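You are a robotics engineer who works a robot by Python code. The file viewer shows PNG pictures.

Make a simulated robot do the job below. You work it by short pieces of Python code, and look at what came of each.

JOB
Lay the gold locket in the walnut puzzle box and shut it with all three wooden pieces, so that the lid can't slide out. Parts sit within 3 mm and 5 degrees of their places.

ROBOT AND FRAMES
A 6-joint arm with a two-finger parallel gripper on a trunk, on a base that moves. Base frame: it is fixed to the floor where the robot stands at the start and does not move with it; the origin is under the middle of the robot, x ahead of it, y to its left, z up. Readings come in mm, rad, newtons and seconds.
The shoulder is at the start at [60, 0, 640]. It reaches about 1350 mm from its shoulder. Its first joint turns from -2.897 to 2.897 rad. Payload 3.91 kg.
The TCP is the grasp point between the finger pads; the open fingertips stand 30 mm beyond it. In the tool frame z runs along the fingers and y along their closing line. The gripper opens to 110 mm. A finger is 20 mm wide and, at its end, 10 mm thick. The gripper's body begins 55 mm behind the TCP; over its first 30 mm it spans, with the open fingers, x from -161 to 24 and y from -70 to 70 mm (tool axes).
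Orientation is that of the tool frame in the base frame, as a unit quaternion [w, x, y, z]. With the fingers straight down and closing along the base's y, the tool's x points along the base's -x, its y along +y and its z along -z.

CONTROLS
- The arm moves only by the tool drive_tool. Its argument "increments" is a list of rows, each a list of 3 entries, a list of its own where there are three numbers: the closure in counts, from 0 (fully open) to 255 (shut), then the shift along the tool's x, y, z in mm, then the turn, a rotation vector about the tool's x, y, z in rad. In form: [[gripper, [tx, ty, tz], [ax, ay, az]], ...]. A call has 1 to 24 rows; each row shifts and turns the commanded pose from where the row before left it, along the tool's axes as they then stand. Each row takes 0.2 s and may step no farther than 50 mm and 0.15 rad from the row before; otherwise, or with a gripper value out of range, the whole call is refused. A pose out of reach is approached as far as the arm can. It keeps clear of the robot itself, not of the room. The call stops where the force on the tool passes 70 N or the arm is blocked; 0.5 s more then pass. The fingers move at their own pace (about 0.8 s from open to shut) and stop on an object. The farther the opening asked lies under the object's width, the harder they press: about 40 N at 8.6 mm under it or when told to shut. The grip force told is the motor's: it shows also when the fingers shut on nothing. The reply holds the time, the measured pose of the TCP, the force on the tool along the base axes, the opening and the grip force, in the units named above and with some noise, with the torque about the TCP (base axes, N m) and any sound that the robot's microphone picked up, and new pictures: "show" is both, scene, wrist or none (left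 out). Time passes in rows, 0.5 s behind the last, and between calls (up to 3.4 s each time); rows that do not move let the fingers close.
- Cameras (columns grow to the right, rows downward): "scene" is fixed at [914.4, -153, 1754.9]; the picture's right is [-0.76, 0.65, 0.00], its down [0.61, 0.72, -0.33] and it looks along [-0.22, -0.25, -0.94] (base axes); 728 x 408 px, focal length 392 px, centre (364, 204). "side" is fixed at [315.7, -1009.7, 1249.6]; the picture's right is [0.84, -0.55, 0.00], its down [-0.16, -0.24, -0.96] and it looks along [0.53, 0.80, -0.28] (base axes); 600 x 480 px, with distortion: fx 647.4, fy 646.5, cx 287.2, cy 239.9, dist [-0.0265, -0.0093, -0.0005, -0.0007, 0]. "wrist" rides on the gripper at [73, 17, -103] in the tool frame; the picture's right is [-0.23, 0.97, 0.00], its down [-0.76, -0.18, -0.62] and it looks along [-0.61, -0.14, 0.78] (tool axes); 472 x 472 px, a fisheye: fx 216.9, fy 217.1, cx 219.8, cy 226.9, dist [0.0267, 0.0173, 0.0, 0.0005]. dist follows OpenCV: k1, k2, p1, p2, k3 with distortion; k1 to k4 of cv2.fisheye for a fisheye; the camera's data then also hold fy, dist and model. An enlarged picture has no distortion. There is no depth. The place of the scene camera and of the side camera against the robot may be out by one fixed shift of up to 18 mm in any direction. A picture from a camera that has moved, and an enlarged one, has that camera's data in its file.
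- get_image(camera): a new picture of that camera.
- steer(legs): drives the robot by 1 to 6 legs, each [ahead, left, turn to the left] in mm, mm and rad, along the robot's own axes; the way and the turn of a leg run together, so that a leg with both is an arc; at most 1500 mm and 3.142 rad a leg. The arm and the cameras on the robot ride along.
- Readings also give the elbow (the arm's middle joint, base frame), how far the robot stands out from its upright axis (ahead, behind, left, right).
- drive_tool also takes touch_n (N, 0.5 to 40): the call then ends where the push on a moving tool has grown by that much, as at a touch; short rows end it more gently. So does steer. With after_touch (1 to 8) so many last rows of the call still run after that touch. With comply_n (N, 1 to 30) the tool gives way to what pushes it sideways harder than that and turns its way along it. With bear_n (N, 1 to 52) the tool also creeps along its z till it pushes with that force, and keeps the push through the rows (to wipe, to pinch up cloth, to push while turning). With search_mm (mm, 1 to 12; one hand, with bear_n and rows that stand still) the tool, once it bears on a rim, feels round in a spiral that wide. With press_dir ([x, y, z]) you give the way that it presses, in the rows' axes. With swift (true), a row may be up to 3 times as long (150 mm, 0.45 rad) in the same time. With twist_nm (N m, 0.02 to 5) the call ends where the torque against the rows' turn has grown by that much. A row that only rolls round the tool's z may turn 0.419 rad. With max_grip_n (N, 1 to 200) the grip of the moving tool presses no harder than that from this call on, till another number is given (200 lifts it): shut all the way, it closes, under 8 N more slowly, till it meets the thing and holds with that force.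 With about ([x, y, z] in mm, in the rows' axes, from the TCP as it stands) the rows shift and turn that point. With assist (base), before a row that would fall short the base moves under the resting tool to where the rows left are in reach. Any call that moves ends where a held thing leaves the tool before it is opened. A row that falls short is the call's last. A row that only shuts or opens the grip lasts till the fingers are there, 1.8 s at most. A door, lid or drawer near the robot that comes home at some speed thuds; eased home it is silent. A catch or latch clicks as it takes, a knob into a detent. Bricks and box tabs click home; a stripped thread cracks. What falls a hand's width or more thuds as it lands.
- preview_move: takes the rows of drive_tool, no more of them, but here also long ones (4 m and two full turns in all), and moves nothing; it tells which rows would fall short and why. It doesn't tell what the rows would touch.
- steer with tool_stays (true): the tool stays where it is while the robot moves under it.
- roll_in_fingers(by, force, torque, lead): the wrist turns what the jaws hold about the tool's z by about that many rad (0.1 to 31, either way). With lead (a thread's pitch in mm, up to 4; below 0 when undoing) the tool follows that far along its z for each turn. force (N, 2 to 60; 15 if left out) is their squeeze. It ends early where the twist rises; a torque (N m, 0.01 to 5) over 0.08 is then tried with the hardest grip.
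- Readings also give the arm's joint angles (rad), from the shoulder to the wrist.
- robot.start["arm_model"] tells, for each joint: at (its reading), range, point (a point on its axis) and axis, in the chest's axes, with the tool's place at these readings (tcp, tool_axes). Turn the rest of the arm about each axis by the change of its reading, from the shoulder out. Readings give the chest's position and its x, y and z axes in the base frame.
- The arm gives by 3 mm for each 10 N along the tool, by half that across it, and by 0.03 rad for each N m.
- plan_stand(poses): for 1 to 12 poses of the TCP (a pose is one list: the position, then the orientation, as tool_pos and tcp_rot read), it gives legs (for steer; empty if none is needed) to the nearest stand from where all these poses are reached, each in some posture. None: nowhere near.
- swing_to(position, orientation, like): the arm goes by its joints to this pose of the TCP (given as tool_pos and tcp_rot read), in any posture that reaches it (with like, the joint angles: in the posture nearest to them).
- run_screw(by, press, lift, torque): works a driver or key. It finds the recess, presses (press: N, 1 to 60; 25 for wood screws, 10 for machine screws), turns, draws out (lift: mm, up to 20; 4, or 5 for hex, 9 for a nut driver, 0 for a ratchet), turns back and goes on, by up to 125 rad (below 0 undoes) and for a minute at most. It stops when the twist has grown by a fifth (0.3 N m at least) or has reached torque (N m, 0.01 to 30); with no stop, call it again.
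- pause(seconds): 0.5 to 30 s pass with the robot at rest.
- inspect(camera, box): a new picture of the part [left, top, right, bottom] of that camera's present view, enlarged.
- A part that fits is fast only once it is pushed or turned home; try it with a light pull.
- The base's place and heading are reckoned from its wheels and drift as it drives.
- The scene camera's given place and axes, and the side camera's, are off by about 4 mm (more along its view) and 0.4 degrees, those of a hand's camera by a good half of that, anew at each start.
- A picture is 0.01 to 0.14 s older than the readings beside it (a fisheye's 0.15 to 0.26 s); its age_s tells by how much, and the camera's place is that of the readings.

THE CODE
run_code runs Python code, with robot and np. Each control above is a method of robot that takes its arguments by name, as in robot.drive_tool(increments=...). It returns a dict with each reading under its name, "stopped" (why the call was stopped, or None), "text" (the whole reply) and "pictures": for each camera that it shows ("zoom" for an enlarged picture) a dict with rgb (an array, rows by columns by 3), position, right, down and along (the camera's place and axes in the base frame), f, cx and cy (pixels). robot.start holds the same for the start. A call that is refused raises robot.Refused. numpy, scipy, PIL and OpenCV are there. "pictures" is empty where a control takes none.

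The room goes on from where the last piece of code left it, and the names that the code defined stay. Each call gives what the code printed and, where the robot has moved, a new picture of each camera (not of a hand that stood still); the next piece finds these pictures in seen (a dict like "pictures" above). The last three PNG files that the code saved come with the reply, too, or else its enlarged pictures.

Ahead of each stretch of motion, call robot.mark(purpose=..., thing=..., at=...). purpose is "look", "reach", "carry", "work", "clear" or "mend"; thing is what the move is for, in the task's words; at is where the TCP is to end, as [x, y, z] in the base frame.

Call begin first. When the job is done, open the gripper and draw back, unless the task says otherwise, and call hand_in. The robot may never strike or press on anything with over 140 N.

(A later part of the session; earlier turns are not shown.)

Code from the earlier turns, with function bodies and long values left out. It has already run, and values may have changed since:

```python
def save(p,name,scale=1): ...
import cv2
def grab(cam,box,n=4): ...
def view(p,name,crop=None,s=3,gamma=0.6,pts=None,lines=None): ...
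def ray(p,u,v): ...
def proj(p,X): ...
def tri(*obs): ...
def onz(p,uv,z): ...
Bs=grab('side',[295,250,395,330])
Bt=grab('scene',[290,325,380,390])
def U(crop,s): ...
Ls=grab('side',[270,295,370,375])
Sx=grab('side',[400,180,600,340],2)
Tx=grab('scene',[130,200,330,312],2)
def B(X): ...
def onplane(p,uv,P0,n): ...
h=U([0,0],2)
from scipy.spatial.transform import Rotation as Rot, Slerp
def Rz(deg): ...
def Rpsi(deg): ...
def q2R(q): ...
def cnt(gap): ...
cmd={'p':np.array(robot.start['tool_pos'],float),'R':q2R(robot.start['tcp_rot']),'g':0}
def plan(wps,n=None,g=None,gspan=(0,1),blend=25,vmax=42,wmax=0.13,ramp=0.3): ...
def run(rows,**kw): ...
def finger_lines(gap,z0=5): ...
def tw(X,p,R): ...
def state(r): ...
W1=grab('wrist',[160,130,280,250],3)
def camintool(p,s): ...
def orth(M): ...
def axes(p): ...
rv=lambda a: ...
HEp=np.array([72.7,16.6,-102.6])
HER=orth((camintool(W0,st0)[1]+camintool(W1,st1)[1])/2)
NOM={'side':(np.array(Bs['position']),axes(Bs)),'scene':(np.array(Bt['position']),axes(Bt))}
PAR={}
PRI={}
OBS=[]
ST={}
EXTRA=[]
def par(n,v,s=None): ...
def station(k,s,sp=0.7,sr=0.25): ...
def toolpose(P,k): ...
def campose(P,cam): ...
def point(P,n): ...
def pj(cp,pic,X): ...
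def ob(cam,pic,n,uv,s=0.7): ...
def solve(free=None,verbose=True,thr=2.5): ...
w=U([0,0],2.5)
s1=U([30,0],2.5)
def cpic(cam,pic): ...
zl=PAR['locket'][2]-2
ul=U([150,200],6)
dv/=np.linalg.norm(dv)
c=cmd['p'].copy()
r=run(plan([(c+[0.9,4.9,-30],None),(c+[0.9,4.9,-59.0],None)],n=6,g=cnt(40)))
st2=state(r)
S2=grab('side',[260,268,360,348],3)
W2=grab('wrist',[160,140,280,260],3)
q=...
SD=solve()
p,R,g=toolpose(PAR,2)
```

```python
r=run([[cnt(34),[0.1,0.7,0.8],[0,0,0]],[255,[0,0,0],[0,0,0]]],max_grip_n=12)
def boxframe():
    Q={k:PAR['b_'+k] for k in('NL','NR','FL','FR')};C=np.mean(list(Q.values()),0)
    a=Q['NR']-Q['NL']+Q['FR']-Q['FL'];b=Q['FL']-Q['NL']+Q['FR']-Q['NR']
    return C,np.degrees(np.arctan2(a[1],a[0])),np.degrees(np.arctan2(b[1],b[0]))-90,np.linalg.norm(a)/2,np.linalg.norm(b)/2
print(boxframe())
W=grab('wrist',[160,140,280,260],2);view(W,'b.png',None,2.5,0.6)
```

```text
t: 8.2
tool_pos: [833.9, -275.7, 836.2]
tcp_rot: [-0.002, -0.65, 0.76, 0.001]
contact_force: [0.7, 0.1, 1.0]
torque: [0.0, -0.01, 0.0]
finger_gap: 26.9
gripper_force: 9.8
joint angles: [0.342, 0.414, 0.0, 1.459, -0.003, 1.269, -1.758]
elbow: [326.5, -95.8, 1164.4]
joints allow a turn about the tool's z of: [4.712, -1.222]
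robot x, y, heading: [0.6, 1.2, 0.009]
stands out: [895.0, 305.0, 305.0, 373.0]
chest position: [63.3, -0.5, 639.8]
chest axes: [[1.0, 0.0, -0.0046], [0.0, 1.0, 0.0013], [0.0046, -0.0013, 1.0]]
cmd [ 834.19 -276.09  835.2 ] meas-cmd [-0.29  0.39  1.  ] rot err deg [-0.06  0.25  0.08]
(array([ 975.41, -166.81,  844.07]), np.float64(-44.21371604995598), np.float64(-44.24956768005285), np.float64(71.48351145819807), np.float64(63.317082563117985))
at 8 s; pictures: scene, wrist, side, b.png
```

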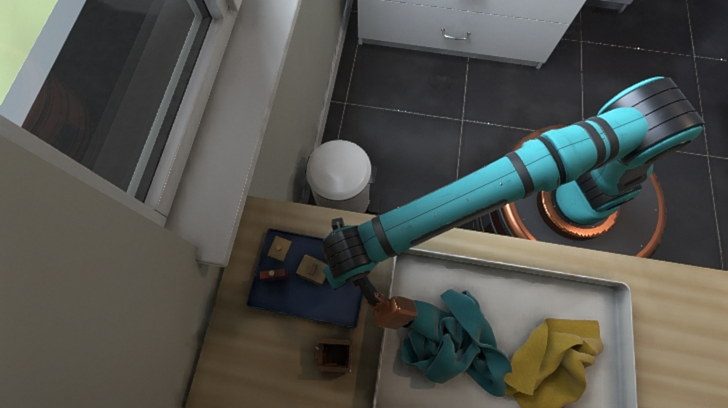

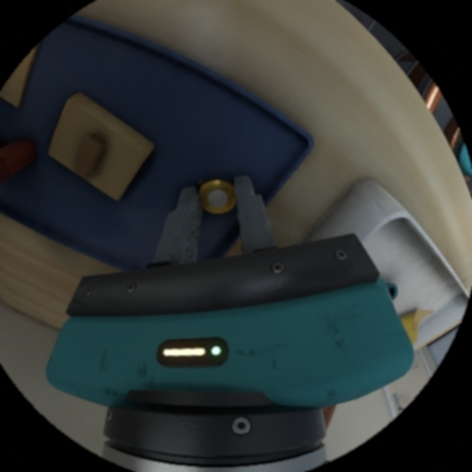

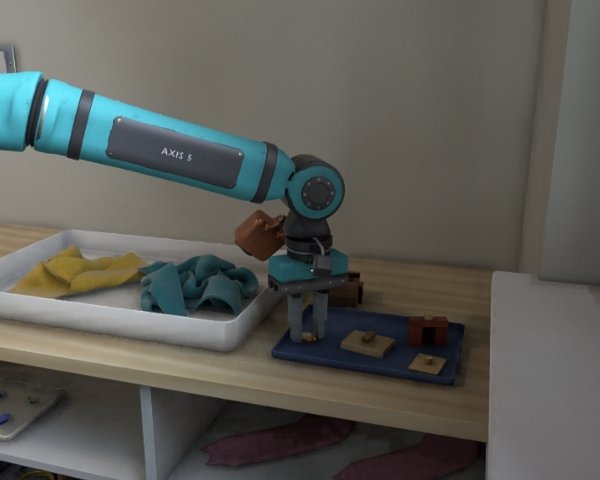

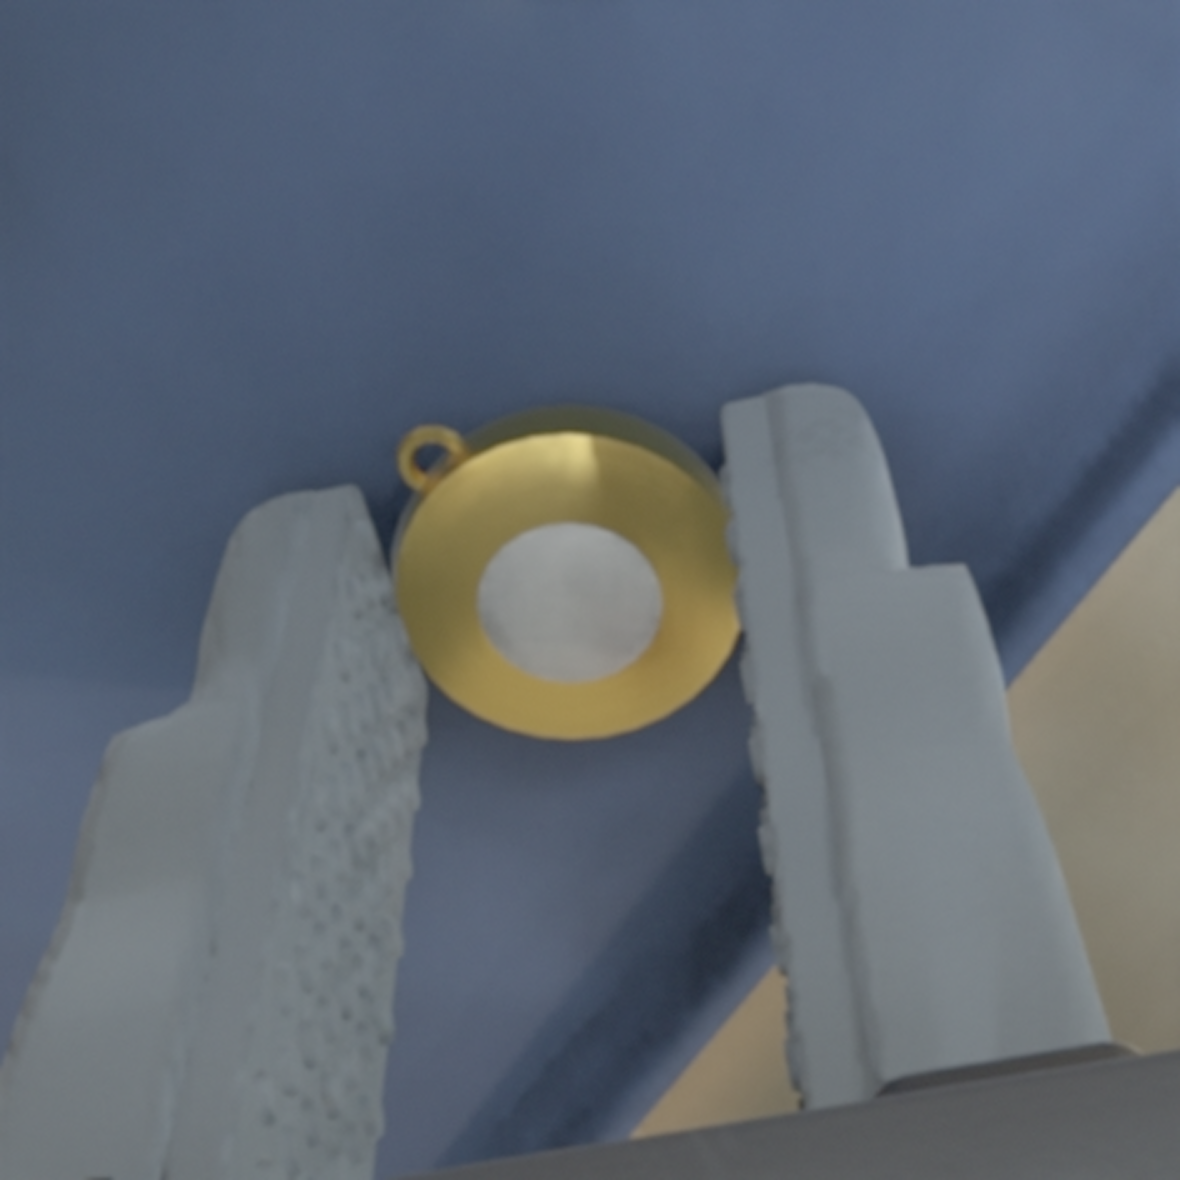

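```python
C,thb=boxframe()[:2]
robot.mark(purpose='carry',thing='gold locket',at=[975.4,-166.8,852])
c=cmd['p'].copy()
r=run(plan([(c+[3,3,62],None),((C[0],C[1],900),Rpsi(thb+90)),((C[0]+0.8,C[1],880),None)],blend=45,n=14))
st3=state(r)
S3=grab('side',[290,222,390,302],3); W3=grab('wrist',[140,125,290,275],3)
view(S3,'a.png',[30,0,580,479],2.5,0.6); view(W3,'b.png',None,2.5,0.5)
```

```text
t: 11.6
tool_pos: [977.9, -165.7, 882.3]
tcp_rot: [-0.001, -0.39, 0.921, -0.002]
contact_force: [0.6, 0.2, 0.3]
torque: [-0.03, -0.01, 0.0]
finger_gap: 26.9
gripper_force: 10.3
joint angles: [0.178, 0.607, 0.0, 1.061, -0.005, 1.468, -0.979]
elbow: [427.1, -66.2, 1100.1]
joints allow a turn about the tool's z of: [3.84, -1.92]
robot x, y, heading: [0.6, 1.2, 0.009]
stands out: [1086.0, 304.0, 305.0, 305.0]
chest position: [63.5, -0.1, 638.8]
chest axes: [[1.0, 0.0001, -0.0057], [-0.0001, 1.0, 0.0008], [0.0057, -0.0008, 1.0]]
cmd [ 976.21 -166.81  880.  ] meas-cmd [1.69 1.11 2.3 ] rot err deg [-0.26  0.02  0.11]
at 12 s; pictures: scene, wrist, side, a.png, b.png
```

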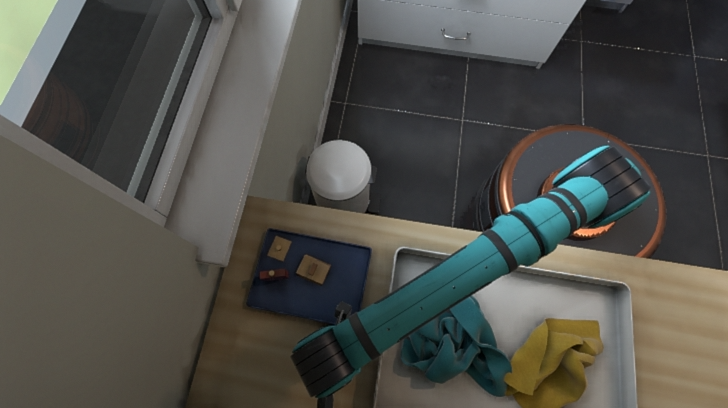

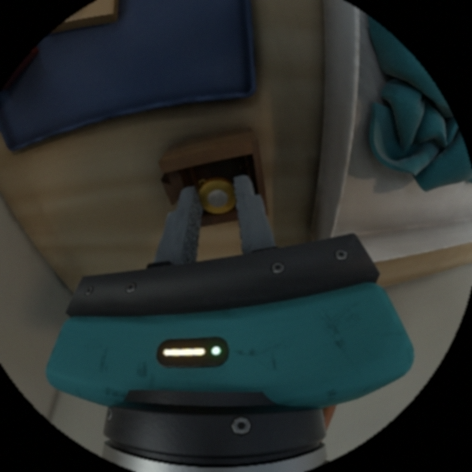

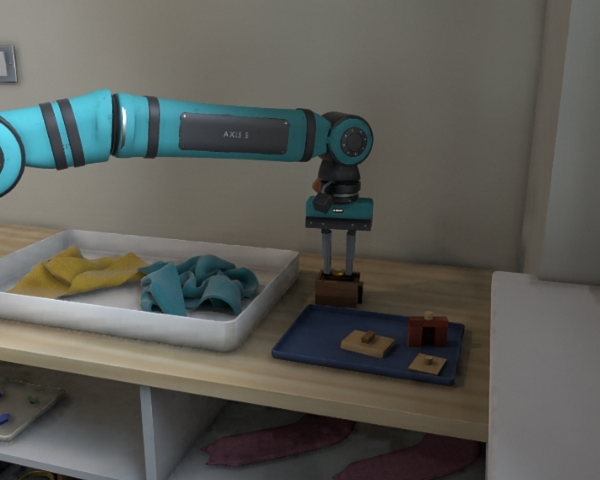

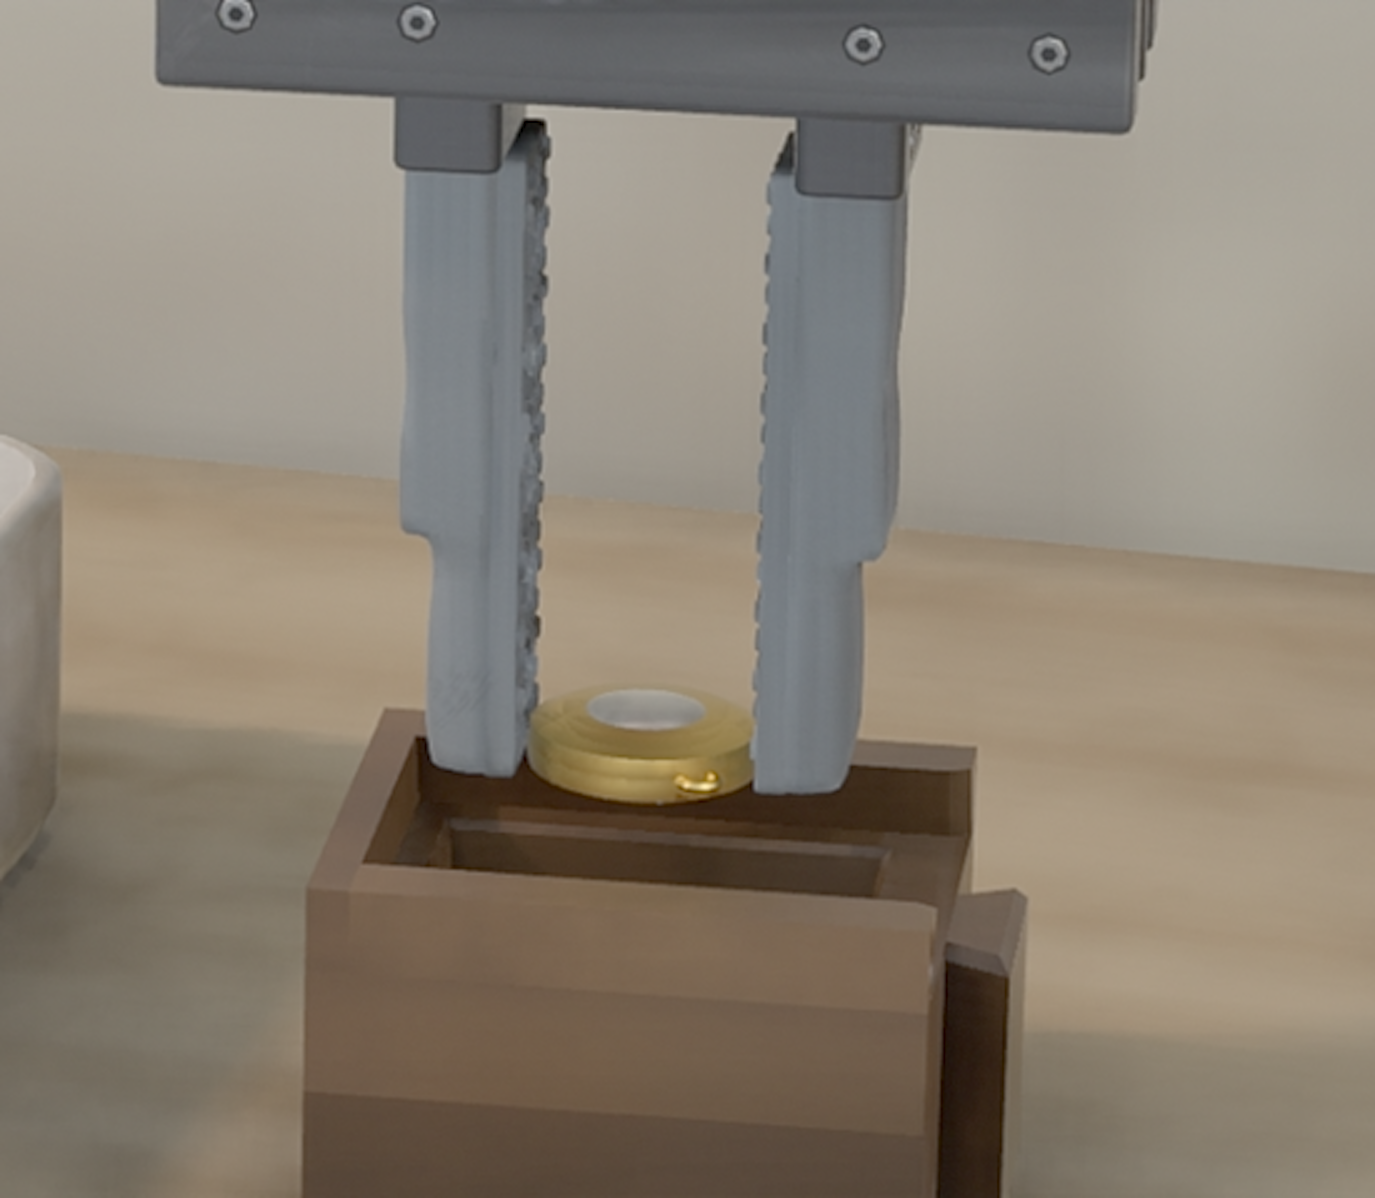

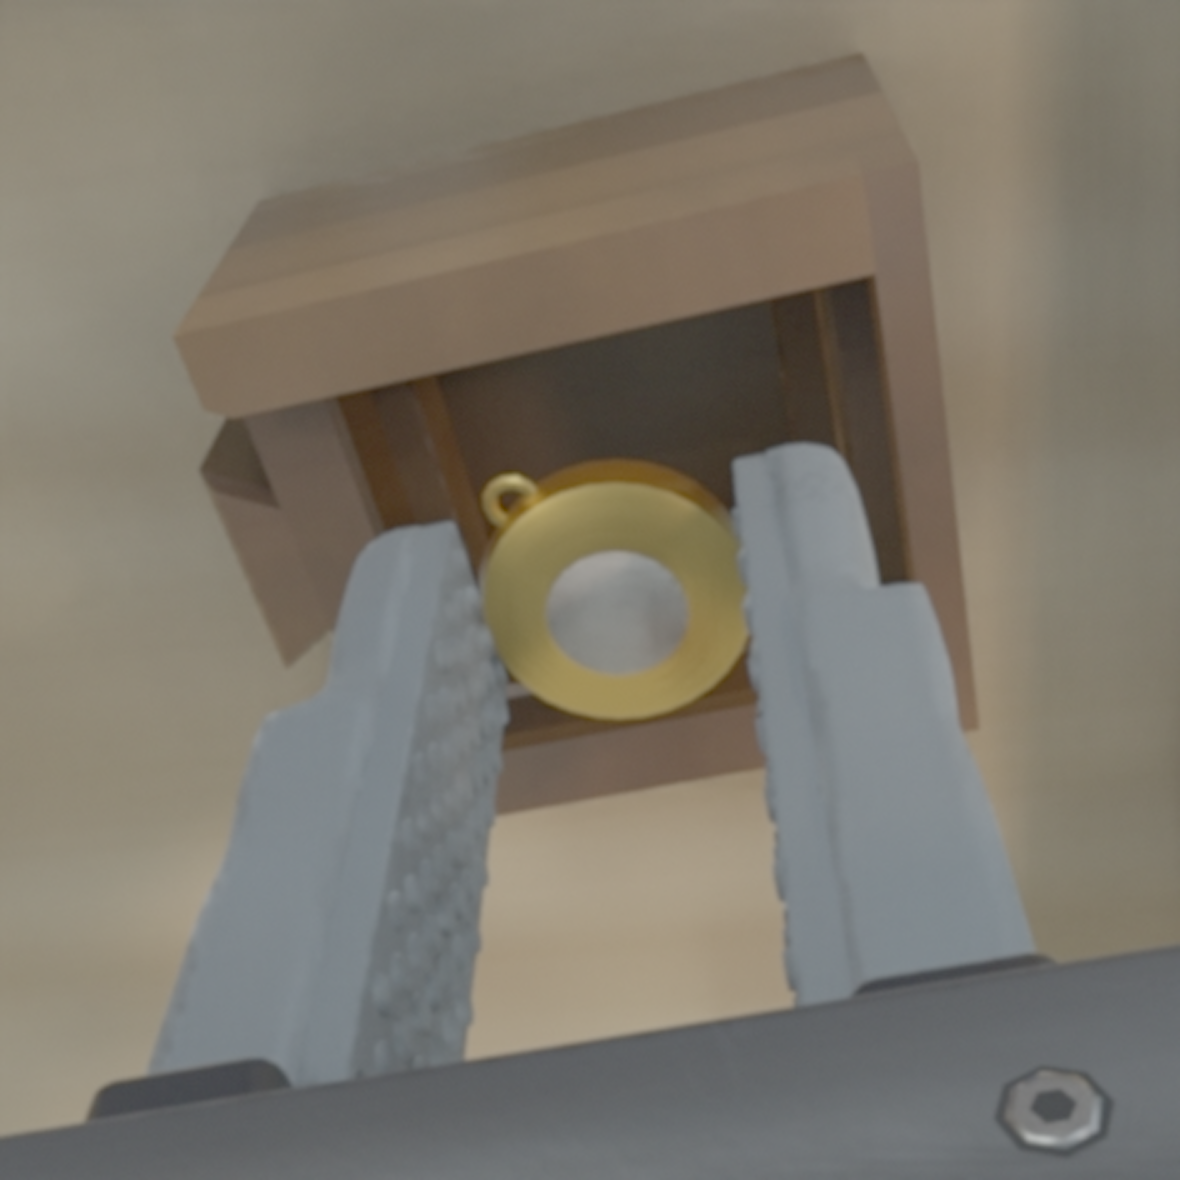

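```python
station(3,st3,1.0)
for j,q in {2:(236.5,13.5),1:(417.5,22),-1:(863.5,45),-2:(1049.5,54)}.items(): ob('side',S3,('screw',3,1,j),s1(*q),0.4)
ob('side',S3,('pad',3,1,-1),s1(755,793),1);ob('side',S3,('pad',3,1,1),s1(516,778),1)
ob(3,W3,('pad',3,1,-1),w(454,519),1.5);ob(3,W3,('pad',3,1,1),w(732,459),1.5)
par('b_bNR',PAR['b_NR']-[0,0,43]);par('b_bNL',PAR['b_NL']-[0,0,43])
ob('side',Bs,'b_bNR',U([100,90],4)(1067,1022),0.7)
for n,q in {'b_NL':(917,160),'b_NR':(175,338),'b_FL':(979,727),'b_iNL':(874,275),'b_bNL':(862,53),'b_bNR':(262,199),'b_tenN':(200,469),'b_tenF':(288,667)}.items(): ob(3,W3,n,w(*q),1.0)
EXTRA.append(lambda P:np.r_[(P['b_bNR']-P['b_NR'])[:2],(P['b_bNL']-P['b_NL'])[:2],P['b_bNL'][2]-P['b_bNR'][2],(P['k_bNL']-P['k_NL'])[:2],(P['k_bFL']-P['k_FL'])[:2]]/0.1)
SD=solve()
for n in('he','st1','st2','st3','b_bNL','k_bNL','screw','pad'):print(n,PAR[n],SD[n])
print(boxframe());C,thb=boxframe()[:2];RB=Rz(thb)
def B(X): return (np.array(X)-C)@RB
def report(k):
    p,R,g=toolpose(PAR,k);print('tip in box',B(p+R@[0,0,30]),'true-cmd',p-ST[k]['cp'],'rot vs cmd',np.degrees(Rot.from_matrix(R@ST[k]['cR'].T).as_rotvec())@RB)
report(3)
for n in PAR:
    if n.startswith('b_'): print(n,B(PAR[n]))
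q=cpic('side',S3);p,R,g=toolpose(PAR,3)
for uv in[(428,690),(402,525),(432,540),(863,650),(882,557),(897,470)]: print(R.T@(onplane(q,s1(*uv),p+R[:,0]*9,R[:,0])-p))
qt=cpic('scene',Bt);qw=cpic(3,W3);ut=U([210,60],4)
for z in(-23,-25,-27):
    print(z,'scene',B(onz(qt,ut(397,300),C[2]+z)),B(onz(qt,ut(882,320),C[2]+z)),'wrist',B(onz(qw,w(415,385),C[2]+z)),B(onz(qw,w(372,400),C[2]+z)),B(onz(qw,w(779,310),C[2]+z)))
```

```text
cost 37.34795728600272 n 332 152
he [ 2.8   2.52 -3.96 -0.1  -0.05  0.01] [0.53 0.15 0.62 0.04 0.16 0.07]
st1 [ 0.05 -0.32  0.12 -0.06 -0.04  0.    0.15] [0.34 0.39 0.33 0.16 0.09 0.14 0.27]
st2 [ 0.44  1.13  0.04  0.07  0.04 -0.05  0.1 ] [0.37 0.43 0.38 0.16 0.1  0.16 0.28]
st3 [-2.33 -0.45 -0.82  0.01  0.04 -0.03 -0.13] [0.67 0.59 0.45 0.15 0.14 0.16 0.3 ]
b_bNL [ 928.49 -163.87  800.86] [0.6  0.6  0.59]
k_bNL [ 943.9  -380.77  804.45] [0.58 0.64 0.49]
screw [ 23.74  25.14  45.81 -64.55] [0.34 0.1  0.17 0.42]
pad [ 9.78 29.82  0.64] [0.1  0.2  0.16]
(array([ 976.42, -166.16,  844.22]), np.float64(-44.25179191428335), np.float64(-44.327255429964175), np.float64(71.75095067804956), np.float64(63.61318646809931))
tip in box [-0.55 -0.7   7.26] true-cmd [-0.64  0.66  1.48] rot vs cmd [-0.22 -0.13  0.08]
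b_NL [-35.93 -31.84   0.  ]
b_NR [ 35.84 -31.78  -0.  ]
b_FL [-35.82  31.84   0.01]
b_FR [35.91 31.78 -0.01]
b_iFL [-30.73  22.46  -0.11]
b_iNL [-30.71 -22.54   0.04]
b_tenN [ 43.74 -13.54 -11.87]
b_tenF [ 43.79  13.23 -12.03]
b_pocFR [26.83 21.49 -9.79]
b_pocFL [-26.96  21.89  -9.9 ]
b_bNR [ 35.8  -31.79 -43.37]
b_bNL [-35.93 -31.81 -43.36]
[ 9.   24.61 19.96]
[ 9.   27.97 -0.08]
[ 9.   24.44  1.54]
[  9.   -25.88  11.81]
[  9.   -27.74   0.39]
[  9.   -29.15 -10.21]
-23 scene [ 20.77 -16.25 -23.  ] [-21.54 -16.96 -23.  ] wrist [ 20.2  -13.37 -23.  ] [ 25.57 -12.77 -23.  ] [-21.74 -12.56 -23.  ]
-25 scene [ 20.95 -16.21 -25.  ] [-21.46 -16.92 -25.  ] wrist [ 20.67 -12.62 -25.  ] [ 26.11 -12.01 -25.  ] [-21.77 -11.8  -25.  ]
-27 scene [ 21.12 -16.17 -27.  ] [-21.38 -16.88 -27.  ] wrist [ 21.15 -11.88 -27.  ] [ 26.66 -11.26 -27.  ] [-21.79 -11.05 -27.  ]
at 12 s; pictures: none, as the robot has not moved
```

```python
c=cmd['p'].copy()
r=run(plan([(c+RB@[0.55,1.4,-10],None),(c+RB@[0.55,1.4,-30.3],None)],n=6,blend=5,ramp=0.15),touch_n=3)
print(r['stopped'])
st4=state(r)
S4=grab('side',[290,230,390,310],3); W4=grab('wrist',[140,125,290,275],3)
view(S4,'a.png',[30,0,580,479],2.5,0.6); view(W4,'b.png',None,2.5,0.5)
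```

```text
t: 13.4
tool_pos: [977.4, -165.7, 850.3]
tcp_rot: [-0.002, -0.39, 0.921, -0.002]
contact_force: [-0.7, 0.2, 0.0]
torque: [-0.02, 0.02, -0.01]
finger_gap: 26.9
gripper_force: 10.2
joint angles: [0.178, 0.613, 0.0, 1.11, -0.005, 1.414, -0.979]
elbow: [433.2, -64.9, 1099.0]
joints allow a turn about the tool's z of: [3.84, -1.92]
robot x, y, heading: [0.6, 1.2, 0.009]
stands out: [1087.0, 304.0, 305.0, 305.0]
chest position: [63.6, -0.1, 638.8]
chest axes: [[1.0, 0.0, -0.0058], [0.0, 1.0, 0.0009], [0.0058, -0.0009, 1.0]]
cmd [ 977.58 -166.19  849.7 ] meas-cmd [-0.18  0.49  0.6 ] rot err deg [-0.3   0.12  0.11]
None
at 13 s; pictures: scene, wrist, side, a.png, b.png
```

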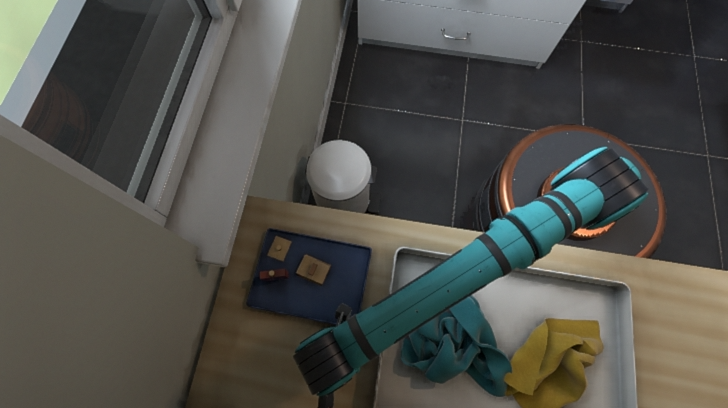

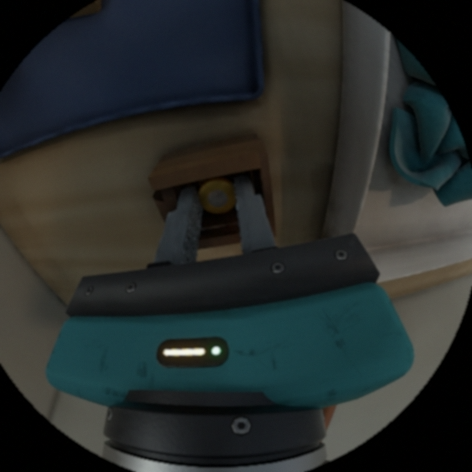

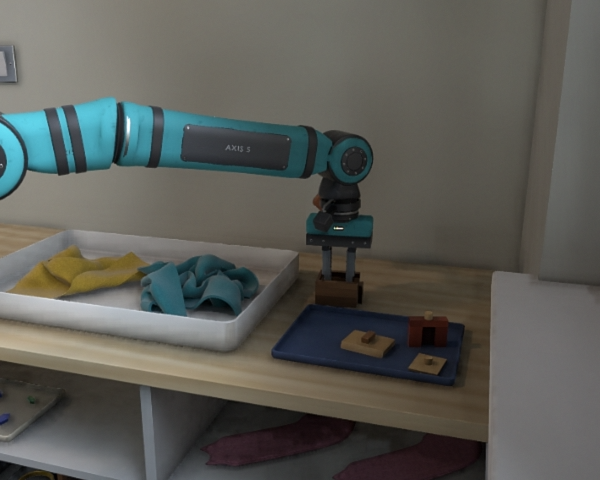

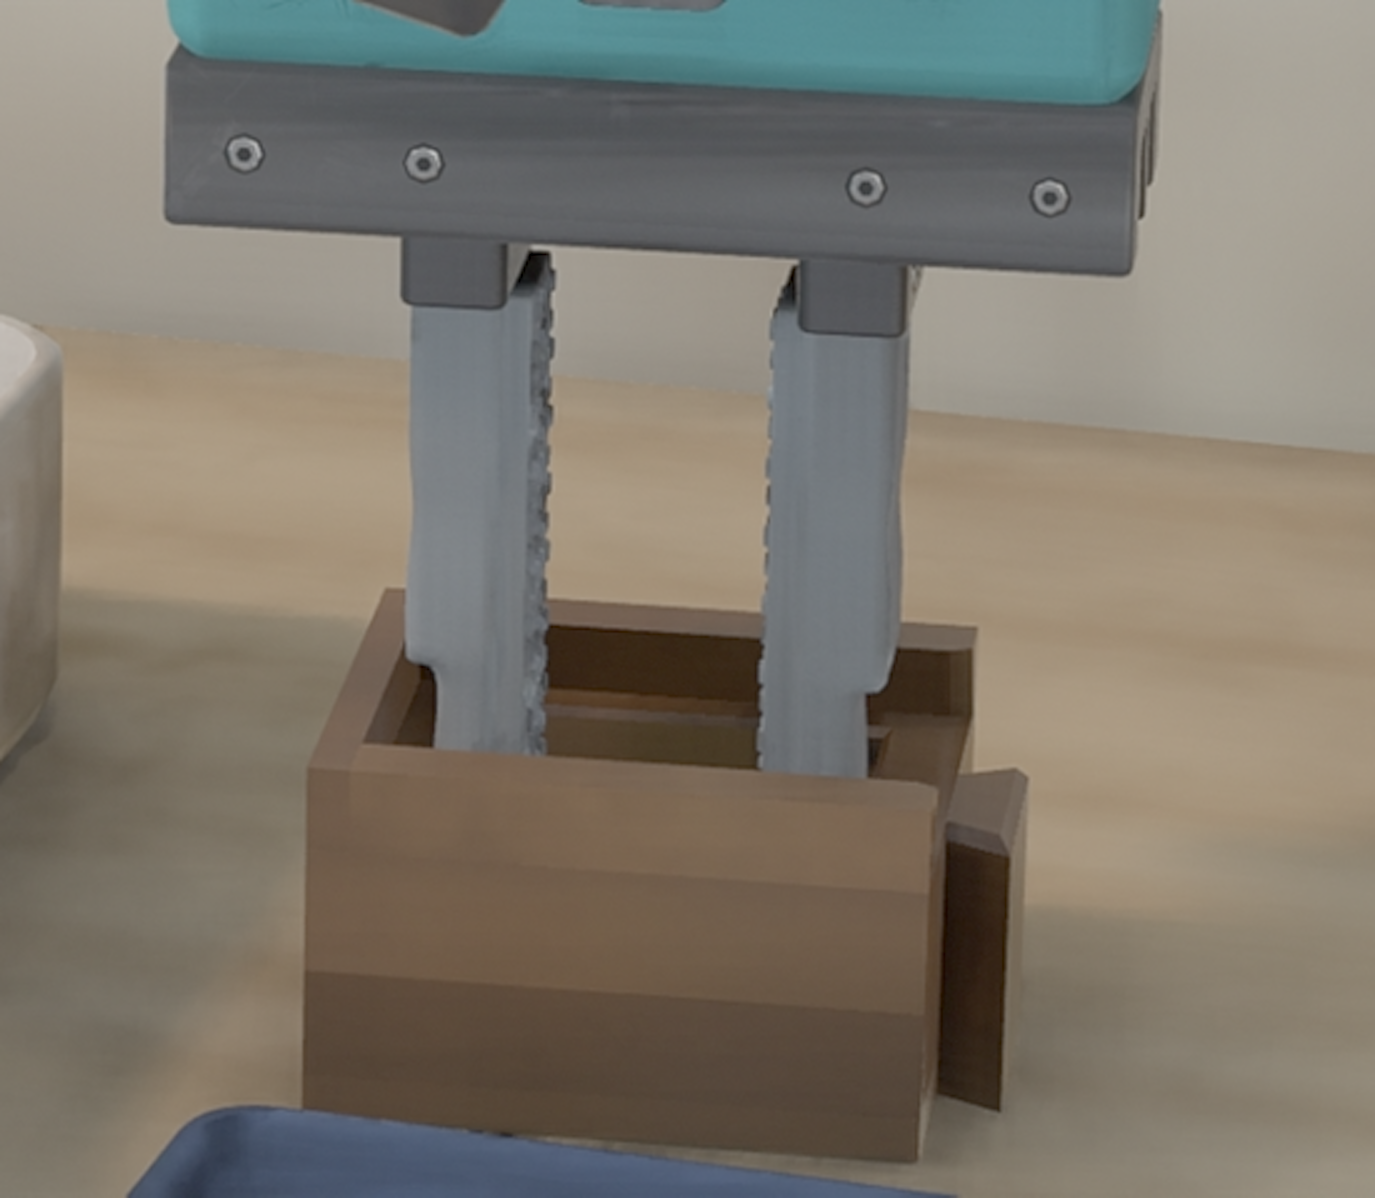

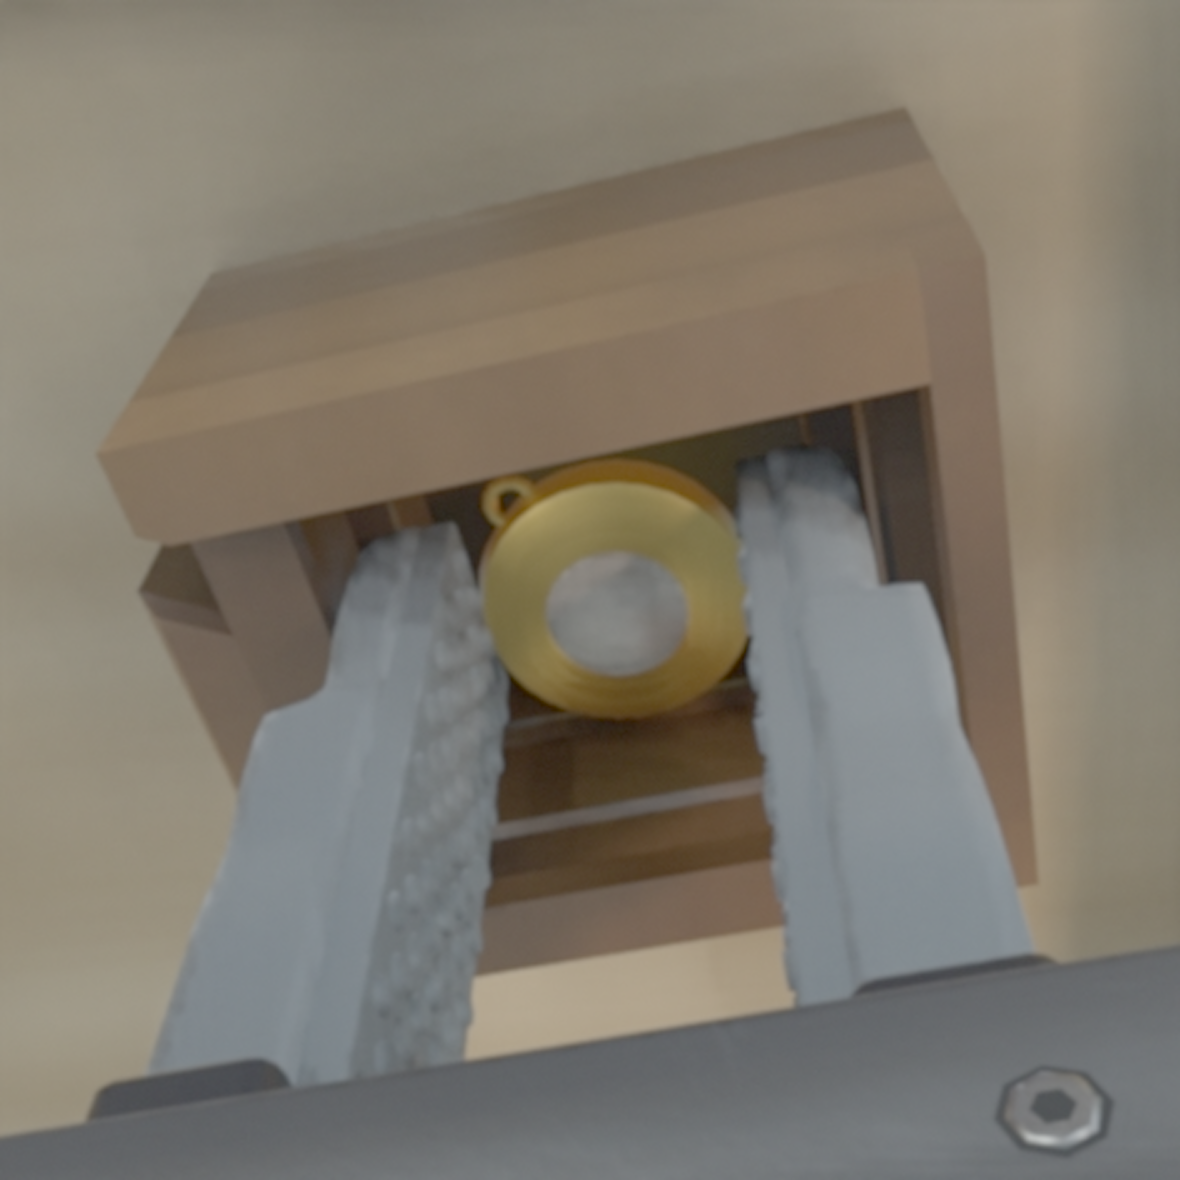

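```python
station(4,st4,1.0)
for j,q in {2:(244,154),1:(423.5,163.5),-1:(866,187.5),-2:(1050,197.5)}.items(): ob('side',S4,('screw',4,1,j),s1(*q),0.4)
for n,q in {'b_NL':(984,250),'b_NR':(98,455),'b_FL':(1039,883),'b_iNL':(931,385),'b_bNL':(905,107),'b_bNR':(212,272),'b_tenN':(139,591)}.items(): ob(4,W4,n,w(*q),1.0)
SD=solve();C,thb=boxframe()[:2];RB=Rz(thb);report(3);report(4)
robot.mark(purpose='clear',thing='gold locket',at=[977,-166,895])
r=run([[cnt(30.2),[0,0,0],[0,0,0]]])
W=grab('wrist',[140,125,290,275],3);view(W,'b.png',None,2.5,0.5)
```

```text
cost 61.450560384661024 n 361 159
  big 4 b_NR [-3.54  1.32]
tip in box [-0.56 -0.56  7.27] true-cmd [-0.67  0.64  1.25] rot vs cmd [-0.34 -0.14  0.1 ]
tip in box [  0.59   1.22 -23.49] true-cmd [-0.11  0.38  0.79] rot vs cmd [-0.01 -0.18  0.05]
t: 14.0
tool_pos: [977.4, -165.6, 850.0]
tcp_rot: [-0.002, -0.39, 0.921, -0.002]
contact_force: [-0.5, 0.8, 1.3]
mean force: [-0.2, 0.36, 0.65]
torque: [-0.01, 0.02, -0.04]
finger_gap: 30.8
gripper_force: 0.1
joint angles: [0.178, 0.613, 0.0, 1.108, -0.005, 1.415, -0.979]
elbow: [433.2, -64.9, 1099.0]
joints allow a turn about the tool's z of: [3.84, -1.92]
robot x, y, heading: [0.6, 1.2, 0.009]
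stands out: [1087.0, 304.0, 305.0, 305.0]
chest position: [63.5, -0.1, 638.8]
chest axes: [[1.0, 0.0, -0.0056], [0.0, 1.0, 0.0008], [0.0056, -0.0008, 1.0]]
cmd [ 977.58 -166.19  849.7 ] meas-cmd [-0.18  0.59  0.3 ] rot err deg [-0.3   0.12  0.11]
at 14 s; pictures: scene, wrist, side, b.png
```

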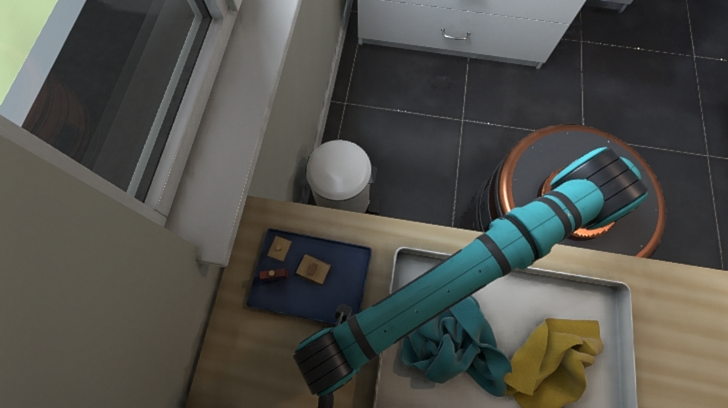

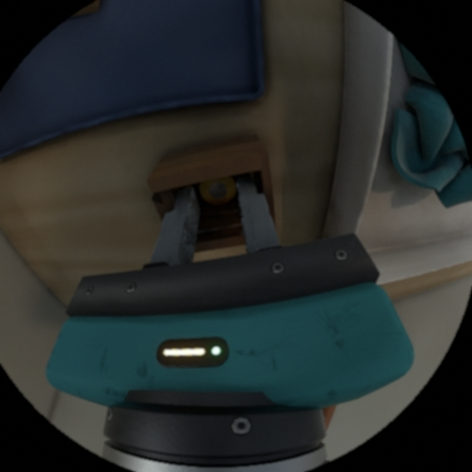

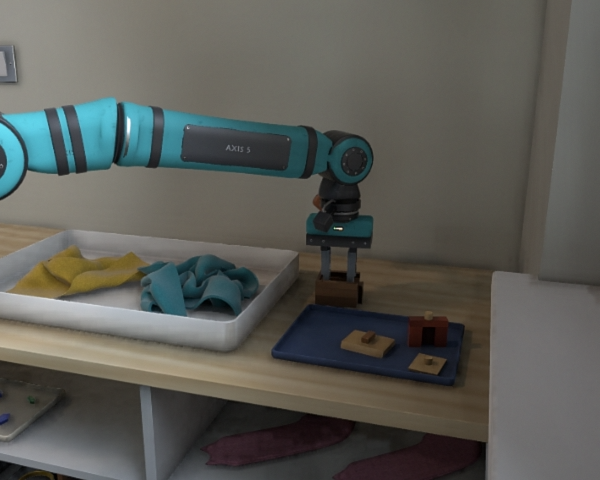

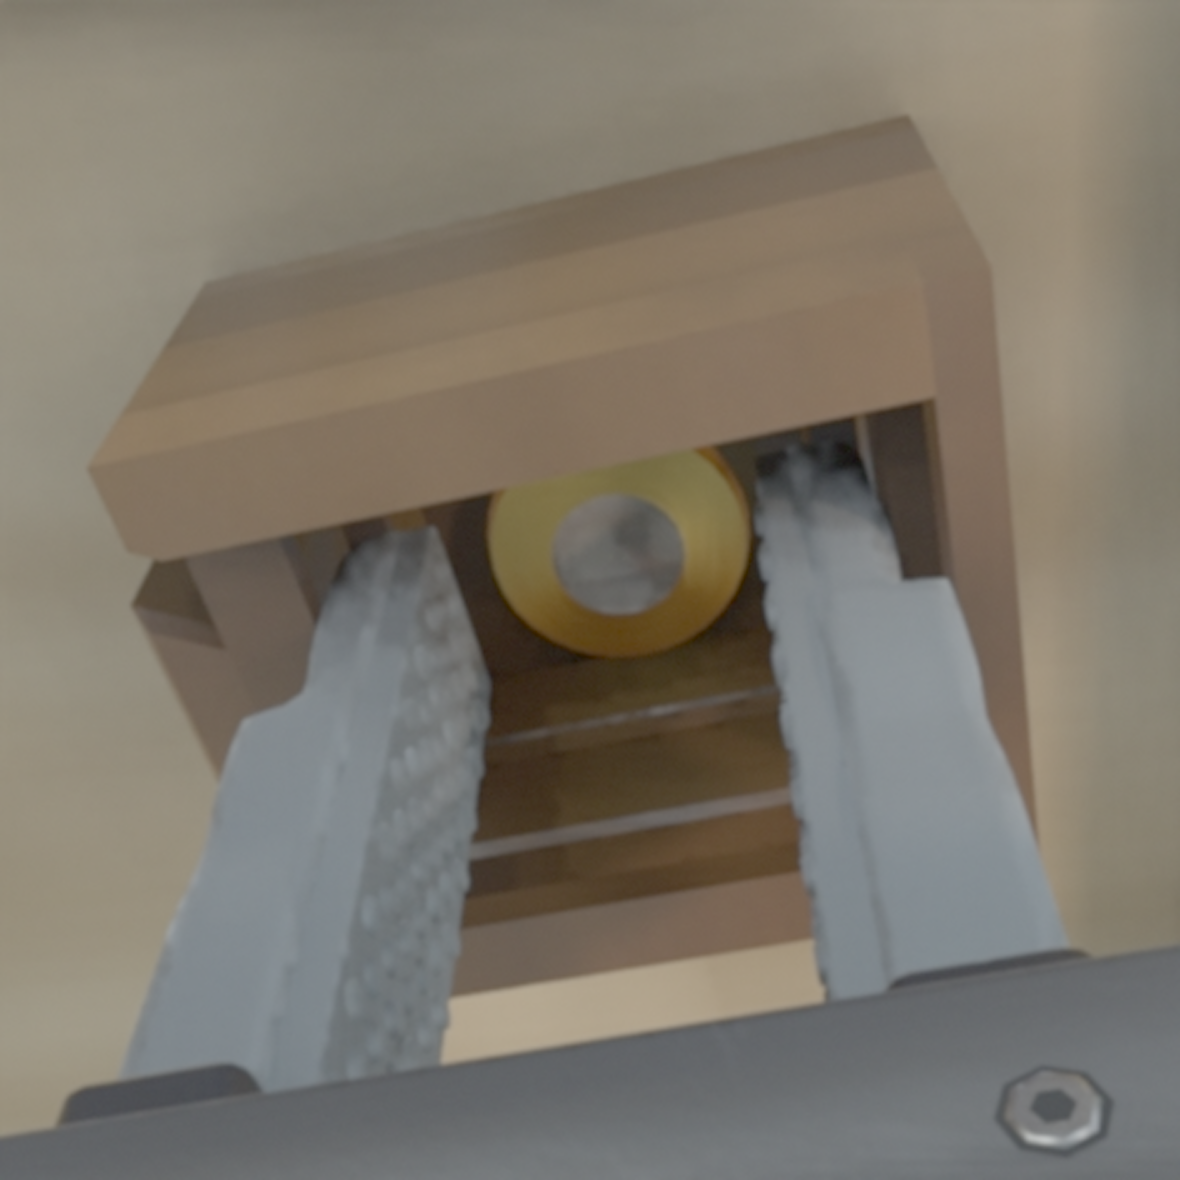

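```python
S4b=grab('side',[290,230,390,310],3)
def shift(a,b,box):
    f=lambda p:cv2.cvtColor(p['f32'][box[1]:box[3],box[0]:box[2]],cv2.COLOR_RGB2GRAY)
    M=np.eye(2,3,dtype=np.float32);_,M=cv2.findTransformECC(f(a),f(b),M,cv2.MOTION_TRANSLATION);return M[:,2]
dh=shift(S4,S4b,[90,30,500,115]);print('hand',dh,'box',shift(S4,S4b,[140,320,450,470]))
def campose(P,cam):
    if cam in NOM:
        p,R=NOM[cam];d=P[cam];return p+P['shift']+d[:3],rv(d[3:])@R,1+P['fs'][0 if cam=='side' else 1]
    p,R,_=toolpose(P,cam);d=P['he']
    if 'lag%s'%cam in P: p=p+P['lag%s'%cam]
    return p+R@(HEp+d[:3]),R@rv(d[3:])@HER,1+P['fs'][2]
for k in(1,2,3): par('lag%d'%k,[0,0,0.7],[0.3,0.3,1.5])
OBS[:]=[o for o in OBS if not(o[0]==4 or (isinstance(o[2],tuple) and o[2][1]==4))]
st4=state(r);station(4,st4,0.6)
for k in(1,2): PRI['st%d'%k]=(np.zeros(7),np.array([.7,.7,.7,.25,.25,.25,.4]))
for j,q in {2:(244,154),1:(423.5,163.5),-1:(866,187.5),-2:(1050,197.5)}.items(): ob('side',S4,('screw',4,1,j),np.array(s1(*q))+dh,0.4)
for n,q in {'b_NL':(991,264),'b_NR':(88,469),'b_iNL':(936,399),'b_bNL':(908,114),'b_bNR':(206,282),'b_tenN':(132,605)}.items(): ob(4,W,n,w(*q),1.0)
SD=solve();C,thb=boxframe()[:2];RB=Rz(thb);print(boxframe())
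for k in(1,2,3,4): report(k)
for n in('he','lag1','lag2','lag3','st1','st2','st3','st4','k_bNL','screw','pad','c_knob','c_NL'):print(n,PAR[n],SD[n])
sillc=tri((cpic('side',Sx),h(560,545)),(cpic('scene',Tx),h(685,468)));print(sillc)
q=cpic('scene',Tx);e0=onz(q,h(688,450),sillc[0][2]);e1=onz(q,h(808,0),sillc[0][2]);d=(e1-e0)/np.linalg.norm(e1-e0);ns=np.array([d[1],-d[0],0])
print(ns,(PAR['c_knob']-e0)@ns,(PAR['k_knob']-e0)@ns)
Sg=grab('side',[280,100,420,260],2);view(Sg,'a.png',None,2.5,0.6)
```

```text
hand [-0.27  1.11] box [0.08 0.01]
cost 35.2264700348108 n 368 168
(array([ 976.82, -165.95,  844.21]), np.float64(-44.25284340754739), np.float64(-44.29907938764388), np.float64(71.86023858306785), np.float64(63.747579367730935))
tip in box [ -23.29 -182.88   21.59] true-cmd [-1.41  0.38  0.8 ] rot vs cmd [-0.19  0.   -0.38]
tip in box [ -25.33 -178.27  -36.99] true-cmd [-0.47  0.16  1.21] rot vs cmd [-0.24  0.19  0.05]
tip in box [-0.6  -0.79  7.27] true-cmd [-0.31  0.83  1.48] rot vs cmd [-0.26 -0.1   0.1 ]
tip in box [  0.39   0.3  -24.08] true-cmd [-0.19  0.33  0.43] rot vs cmd [-0.31 -0.1   0.13]
he [ 2.82  2.58 -4.11 -0.09  0.01  0.02] [0.49 0.23 0.66 0.05 0.15 0.07]
lag1 [-0.02 -0.08  0.16] [0.14 0.2  0.35]
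lag2 [-0.07  0.05  0.59] [0.17 0.25 0.57]
lag3 [ 0.01 -0.01  0.53] [0.2  0.2  0.42]
st1 [ 0.19 -0.32  0.2   0.01 -0.04  0.02  0.17] [0.45 0.47 0.41 0.15 0.09 0.13 0.28]
st2 [ 0.53  0.96  0.01  0.02  0.05 -0.03  0.11] [0.45 0.49 0.42 0.16 0.1  0.15 0.28]
st3 [-2.01 -0.27 -0.82  0.    0.09 -0.01 -0.13] [0.5  0.48 0.43 0.15 0.14 0.15 0.3 ]
st4 [-0.01 -0.26  0.13  0.01  0.02  0.02  0.  ] [0.47 0.45 0.41 0.16 0.15 0.16 0.4 ]
k_bNL [ 944.24 -380.91  804.36] [0.53 0.65 0.51]
screw [ 23.75  25.19  45.9  -64.68] [0.32 0.09 0.15 0.39]
pad [ 9.77 29.82  0.66] [0.09 0.2  0.15]
c_knob [ 925.68 -438.67  817.9 ] [0.6  0.78 0.56]
c_NL [ 893.44 -432.68  807.93] [0.57 0.76 0.55]
(array([1031.07, -450.98,  927.92]), [1.27, 1.27])
[-0.65  0.76  0.  ] 76.91614485480936 83.83677651920863
at 14 s; pictures: a.png
```

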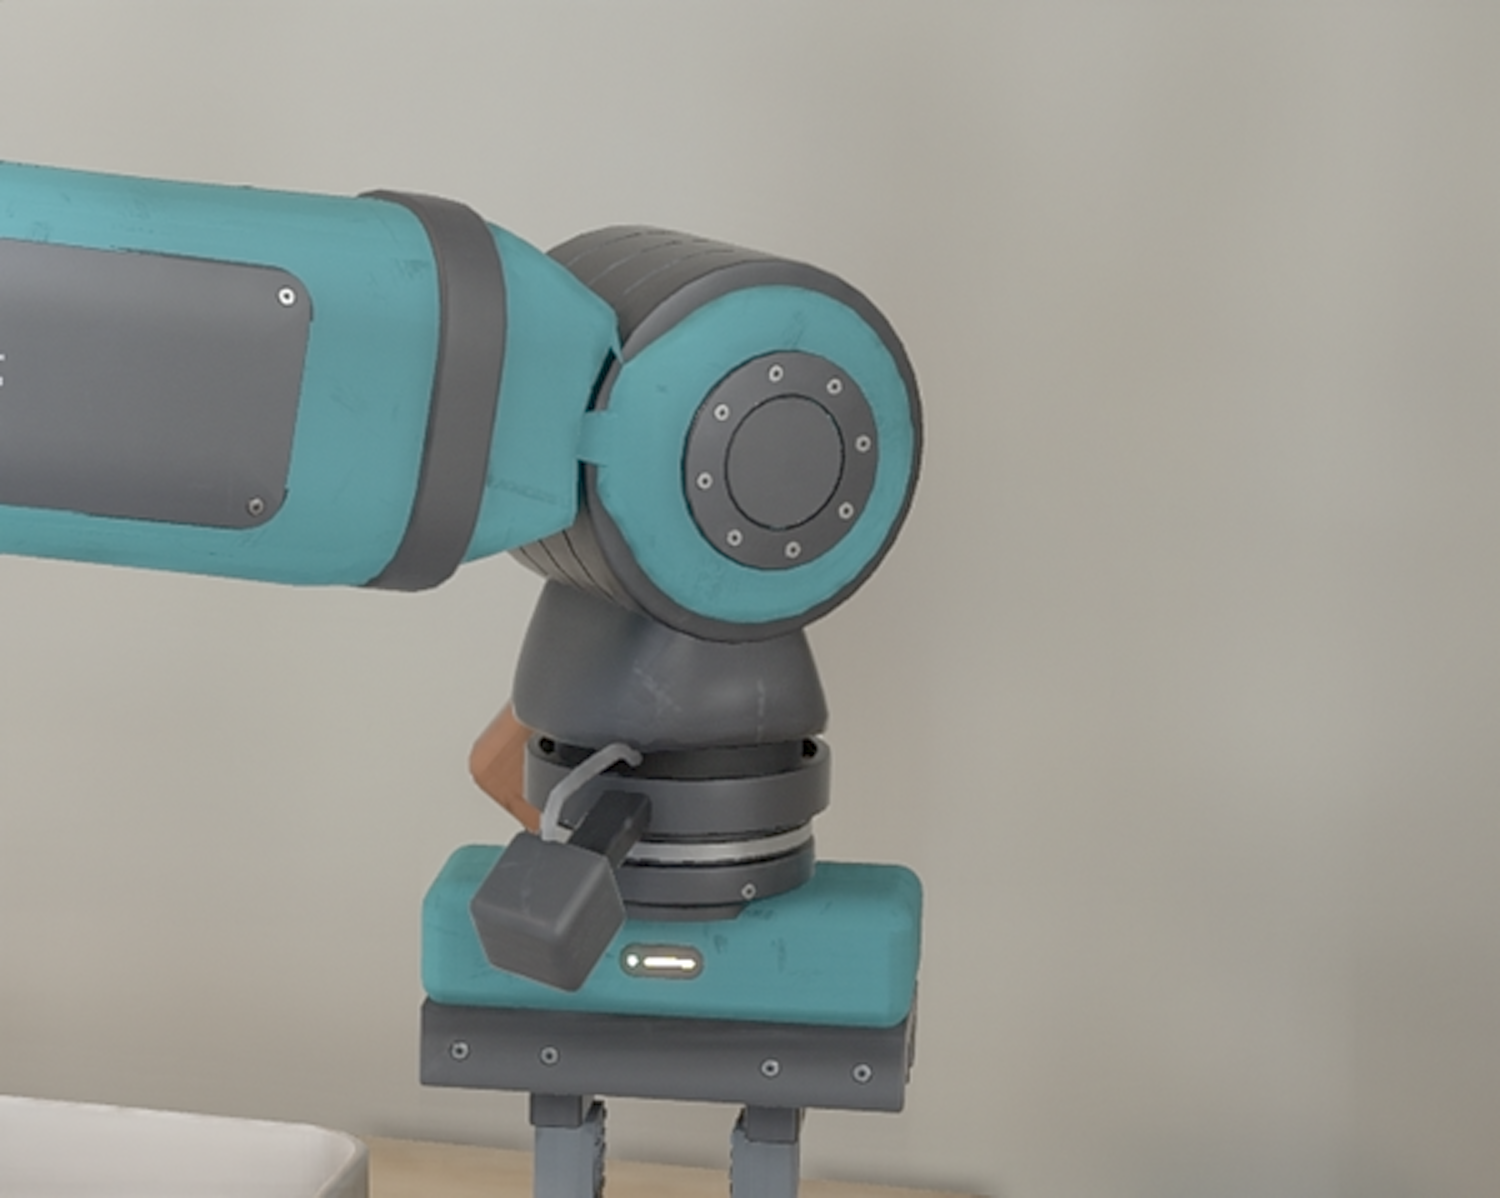

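```python
def still(n=1,g=None): return [[cmd['g'] if g is None else g,[0,0,0],[0,0,0]] for _ in range(n)]
ck=PAR['c_knob'].copy();c=cmd['p'].copy()
robot.mark(purpose='reach',thing='inner wooden cover',at=[float(ck[0]),float(ck[1]),839.5])
rows=plan([(c+[0,0,28],None),(c+[0,-2,68],None),((ck[0]+0.5,ck[1],915),Rpsi(88)),((ck[0]+0.5,ck[1]-0.3,856),None)],g=cnt(24),gspan=(0,0.05),blend=30,n=19)
rows+=still(1,rows[-1][0])
r=run(rows)
st5=state(r)
S5=grab('side',[380,285,480,380],3); W5=grab('wrist',[150,130,280,260],3)
view(S5,'a.png',[30,0,580,479],2.5,0.6); view(W5,'b.png',None,2.5,0.6)
```

```text
t: 18.2
tool_pos: [925.6, -438.8, 855.7]
tcp_rot: [0.0, -0.693, 0.721, 0.001]
contact_force: [0.9, -0.5, 0.3]
torque: [0.04, 0.0, 0.01]
finger_gap: 24.7
gripper_force: 0.1
joint angles: [0.469, 0.695, 0.0, 0.956, 0.0, 1.485, -2.002]
elbow: [431.5, -188.8, 1066.8]
joints allow a turn about the tool's z of: [4.887, -0.873]
robot x, y, heading: [0.6, 1.2, 0.009]
stands out: [983.0, 304.0, 305.0, 538.0]
chest position: [62.9, -1.6, 640.8]
chest axes: [[1.0, -0.0001, -0.0056], [0.0001, 1.0, 0.0023], [0.0056, -0.0023, 1.0]]
cmd [ 926.18 -438.97  856.  ] meas-cmd [-0.58  0.17 -0.3 ] rot err deg [ 0.08  0.08 -0.27]
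at 18 s; pictures: scene, wrist, side, a.png, b.png
```

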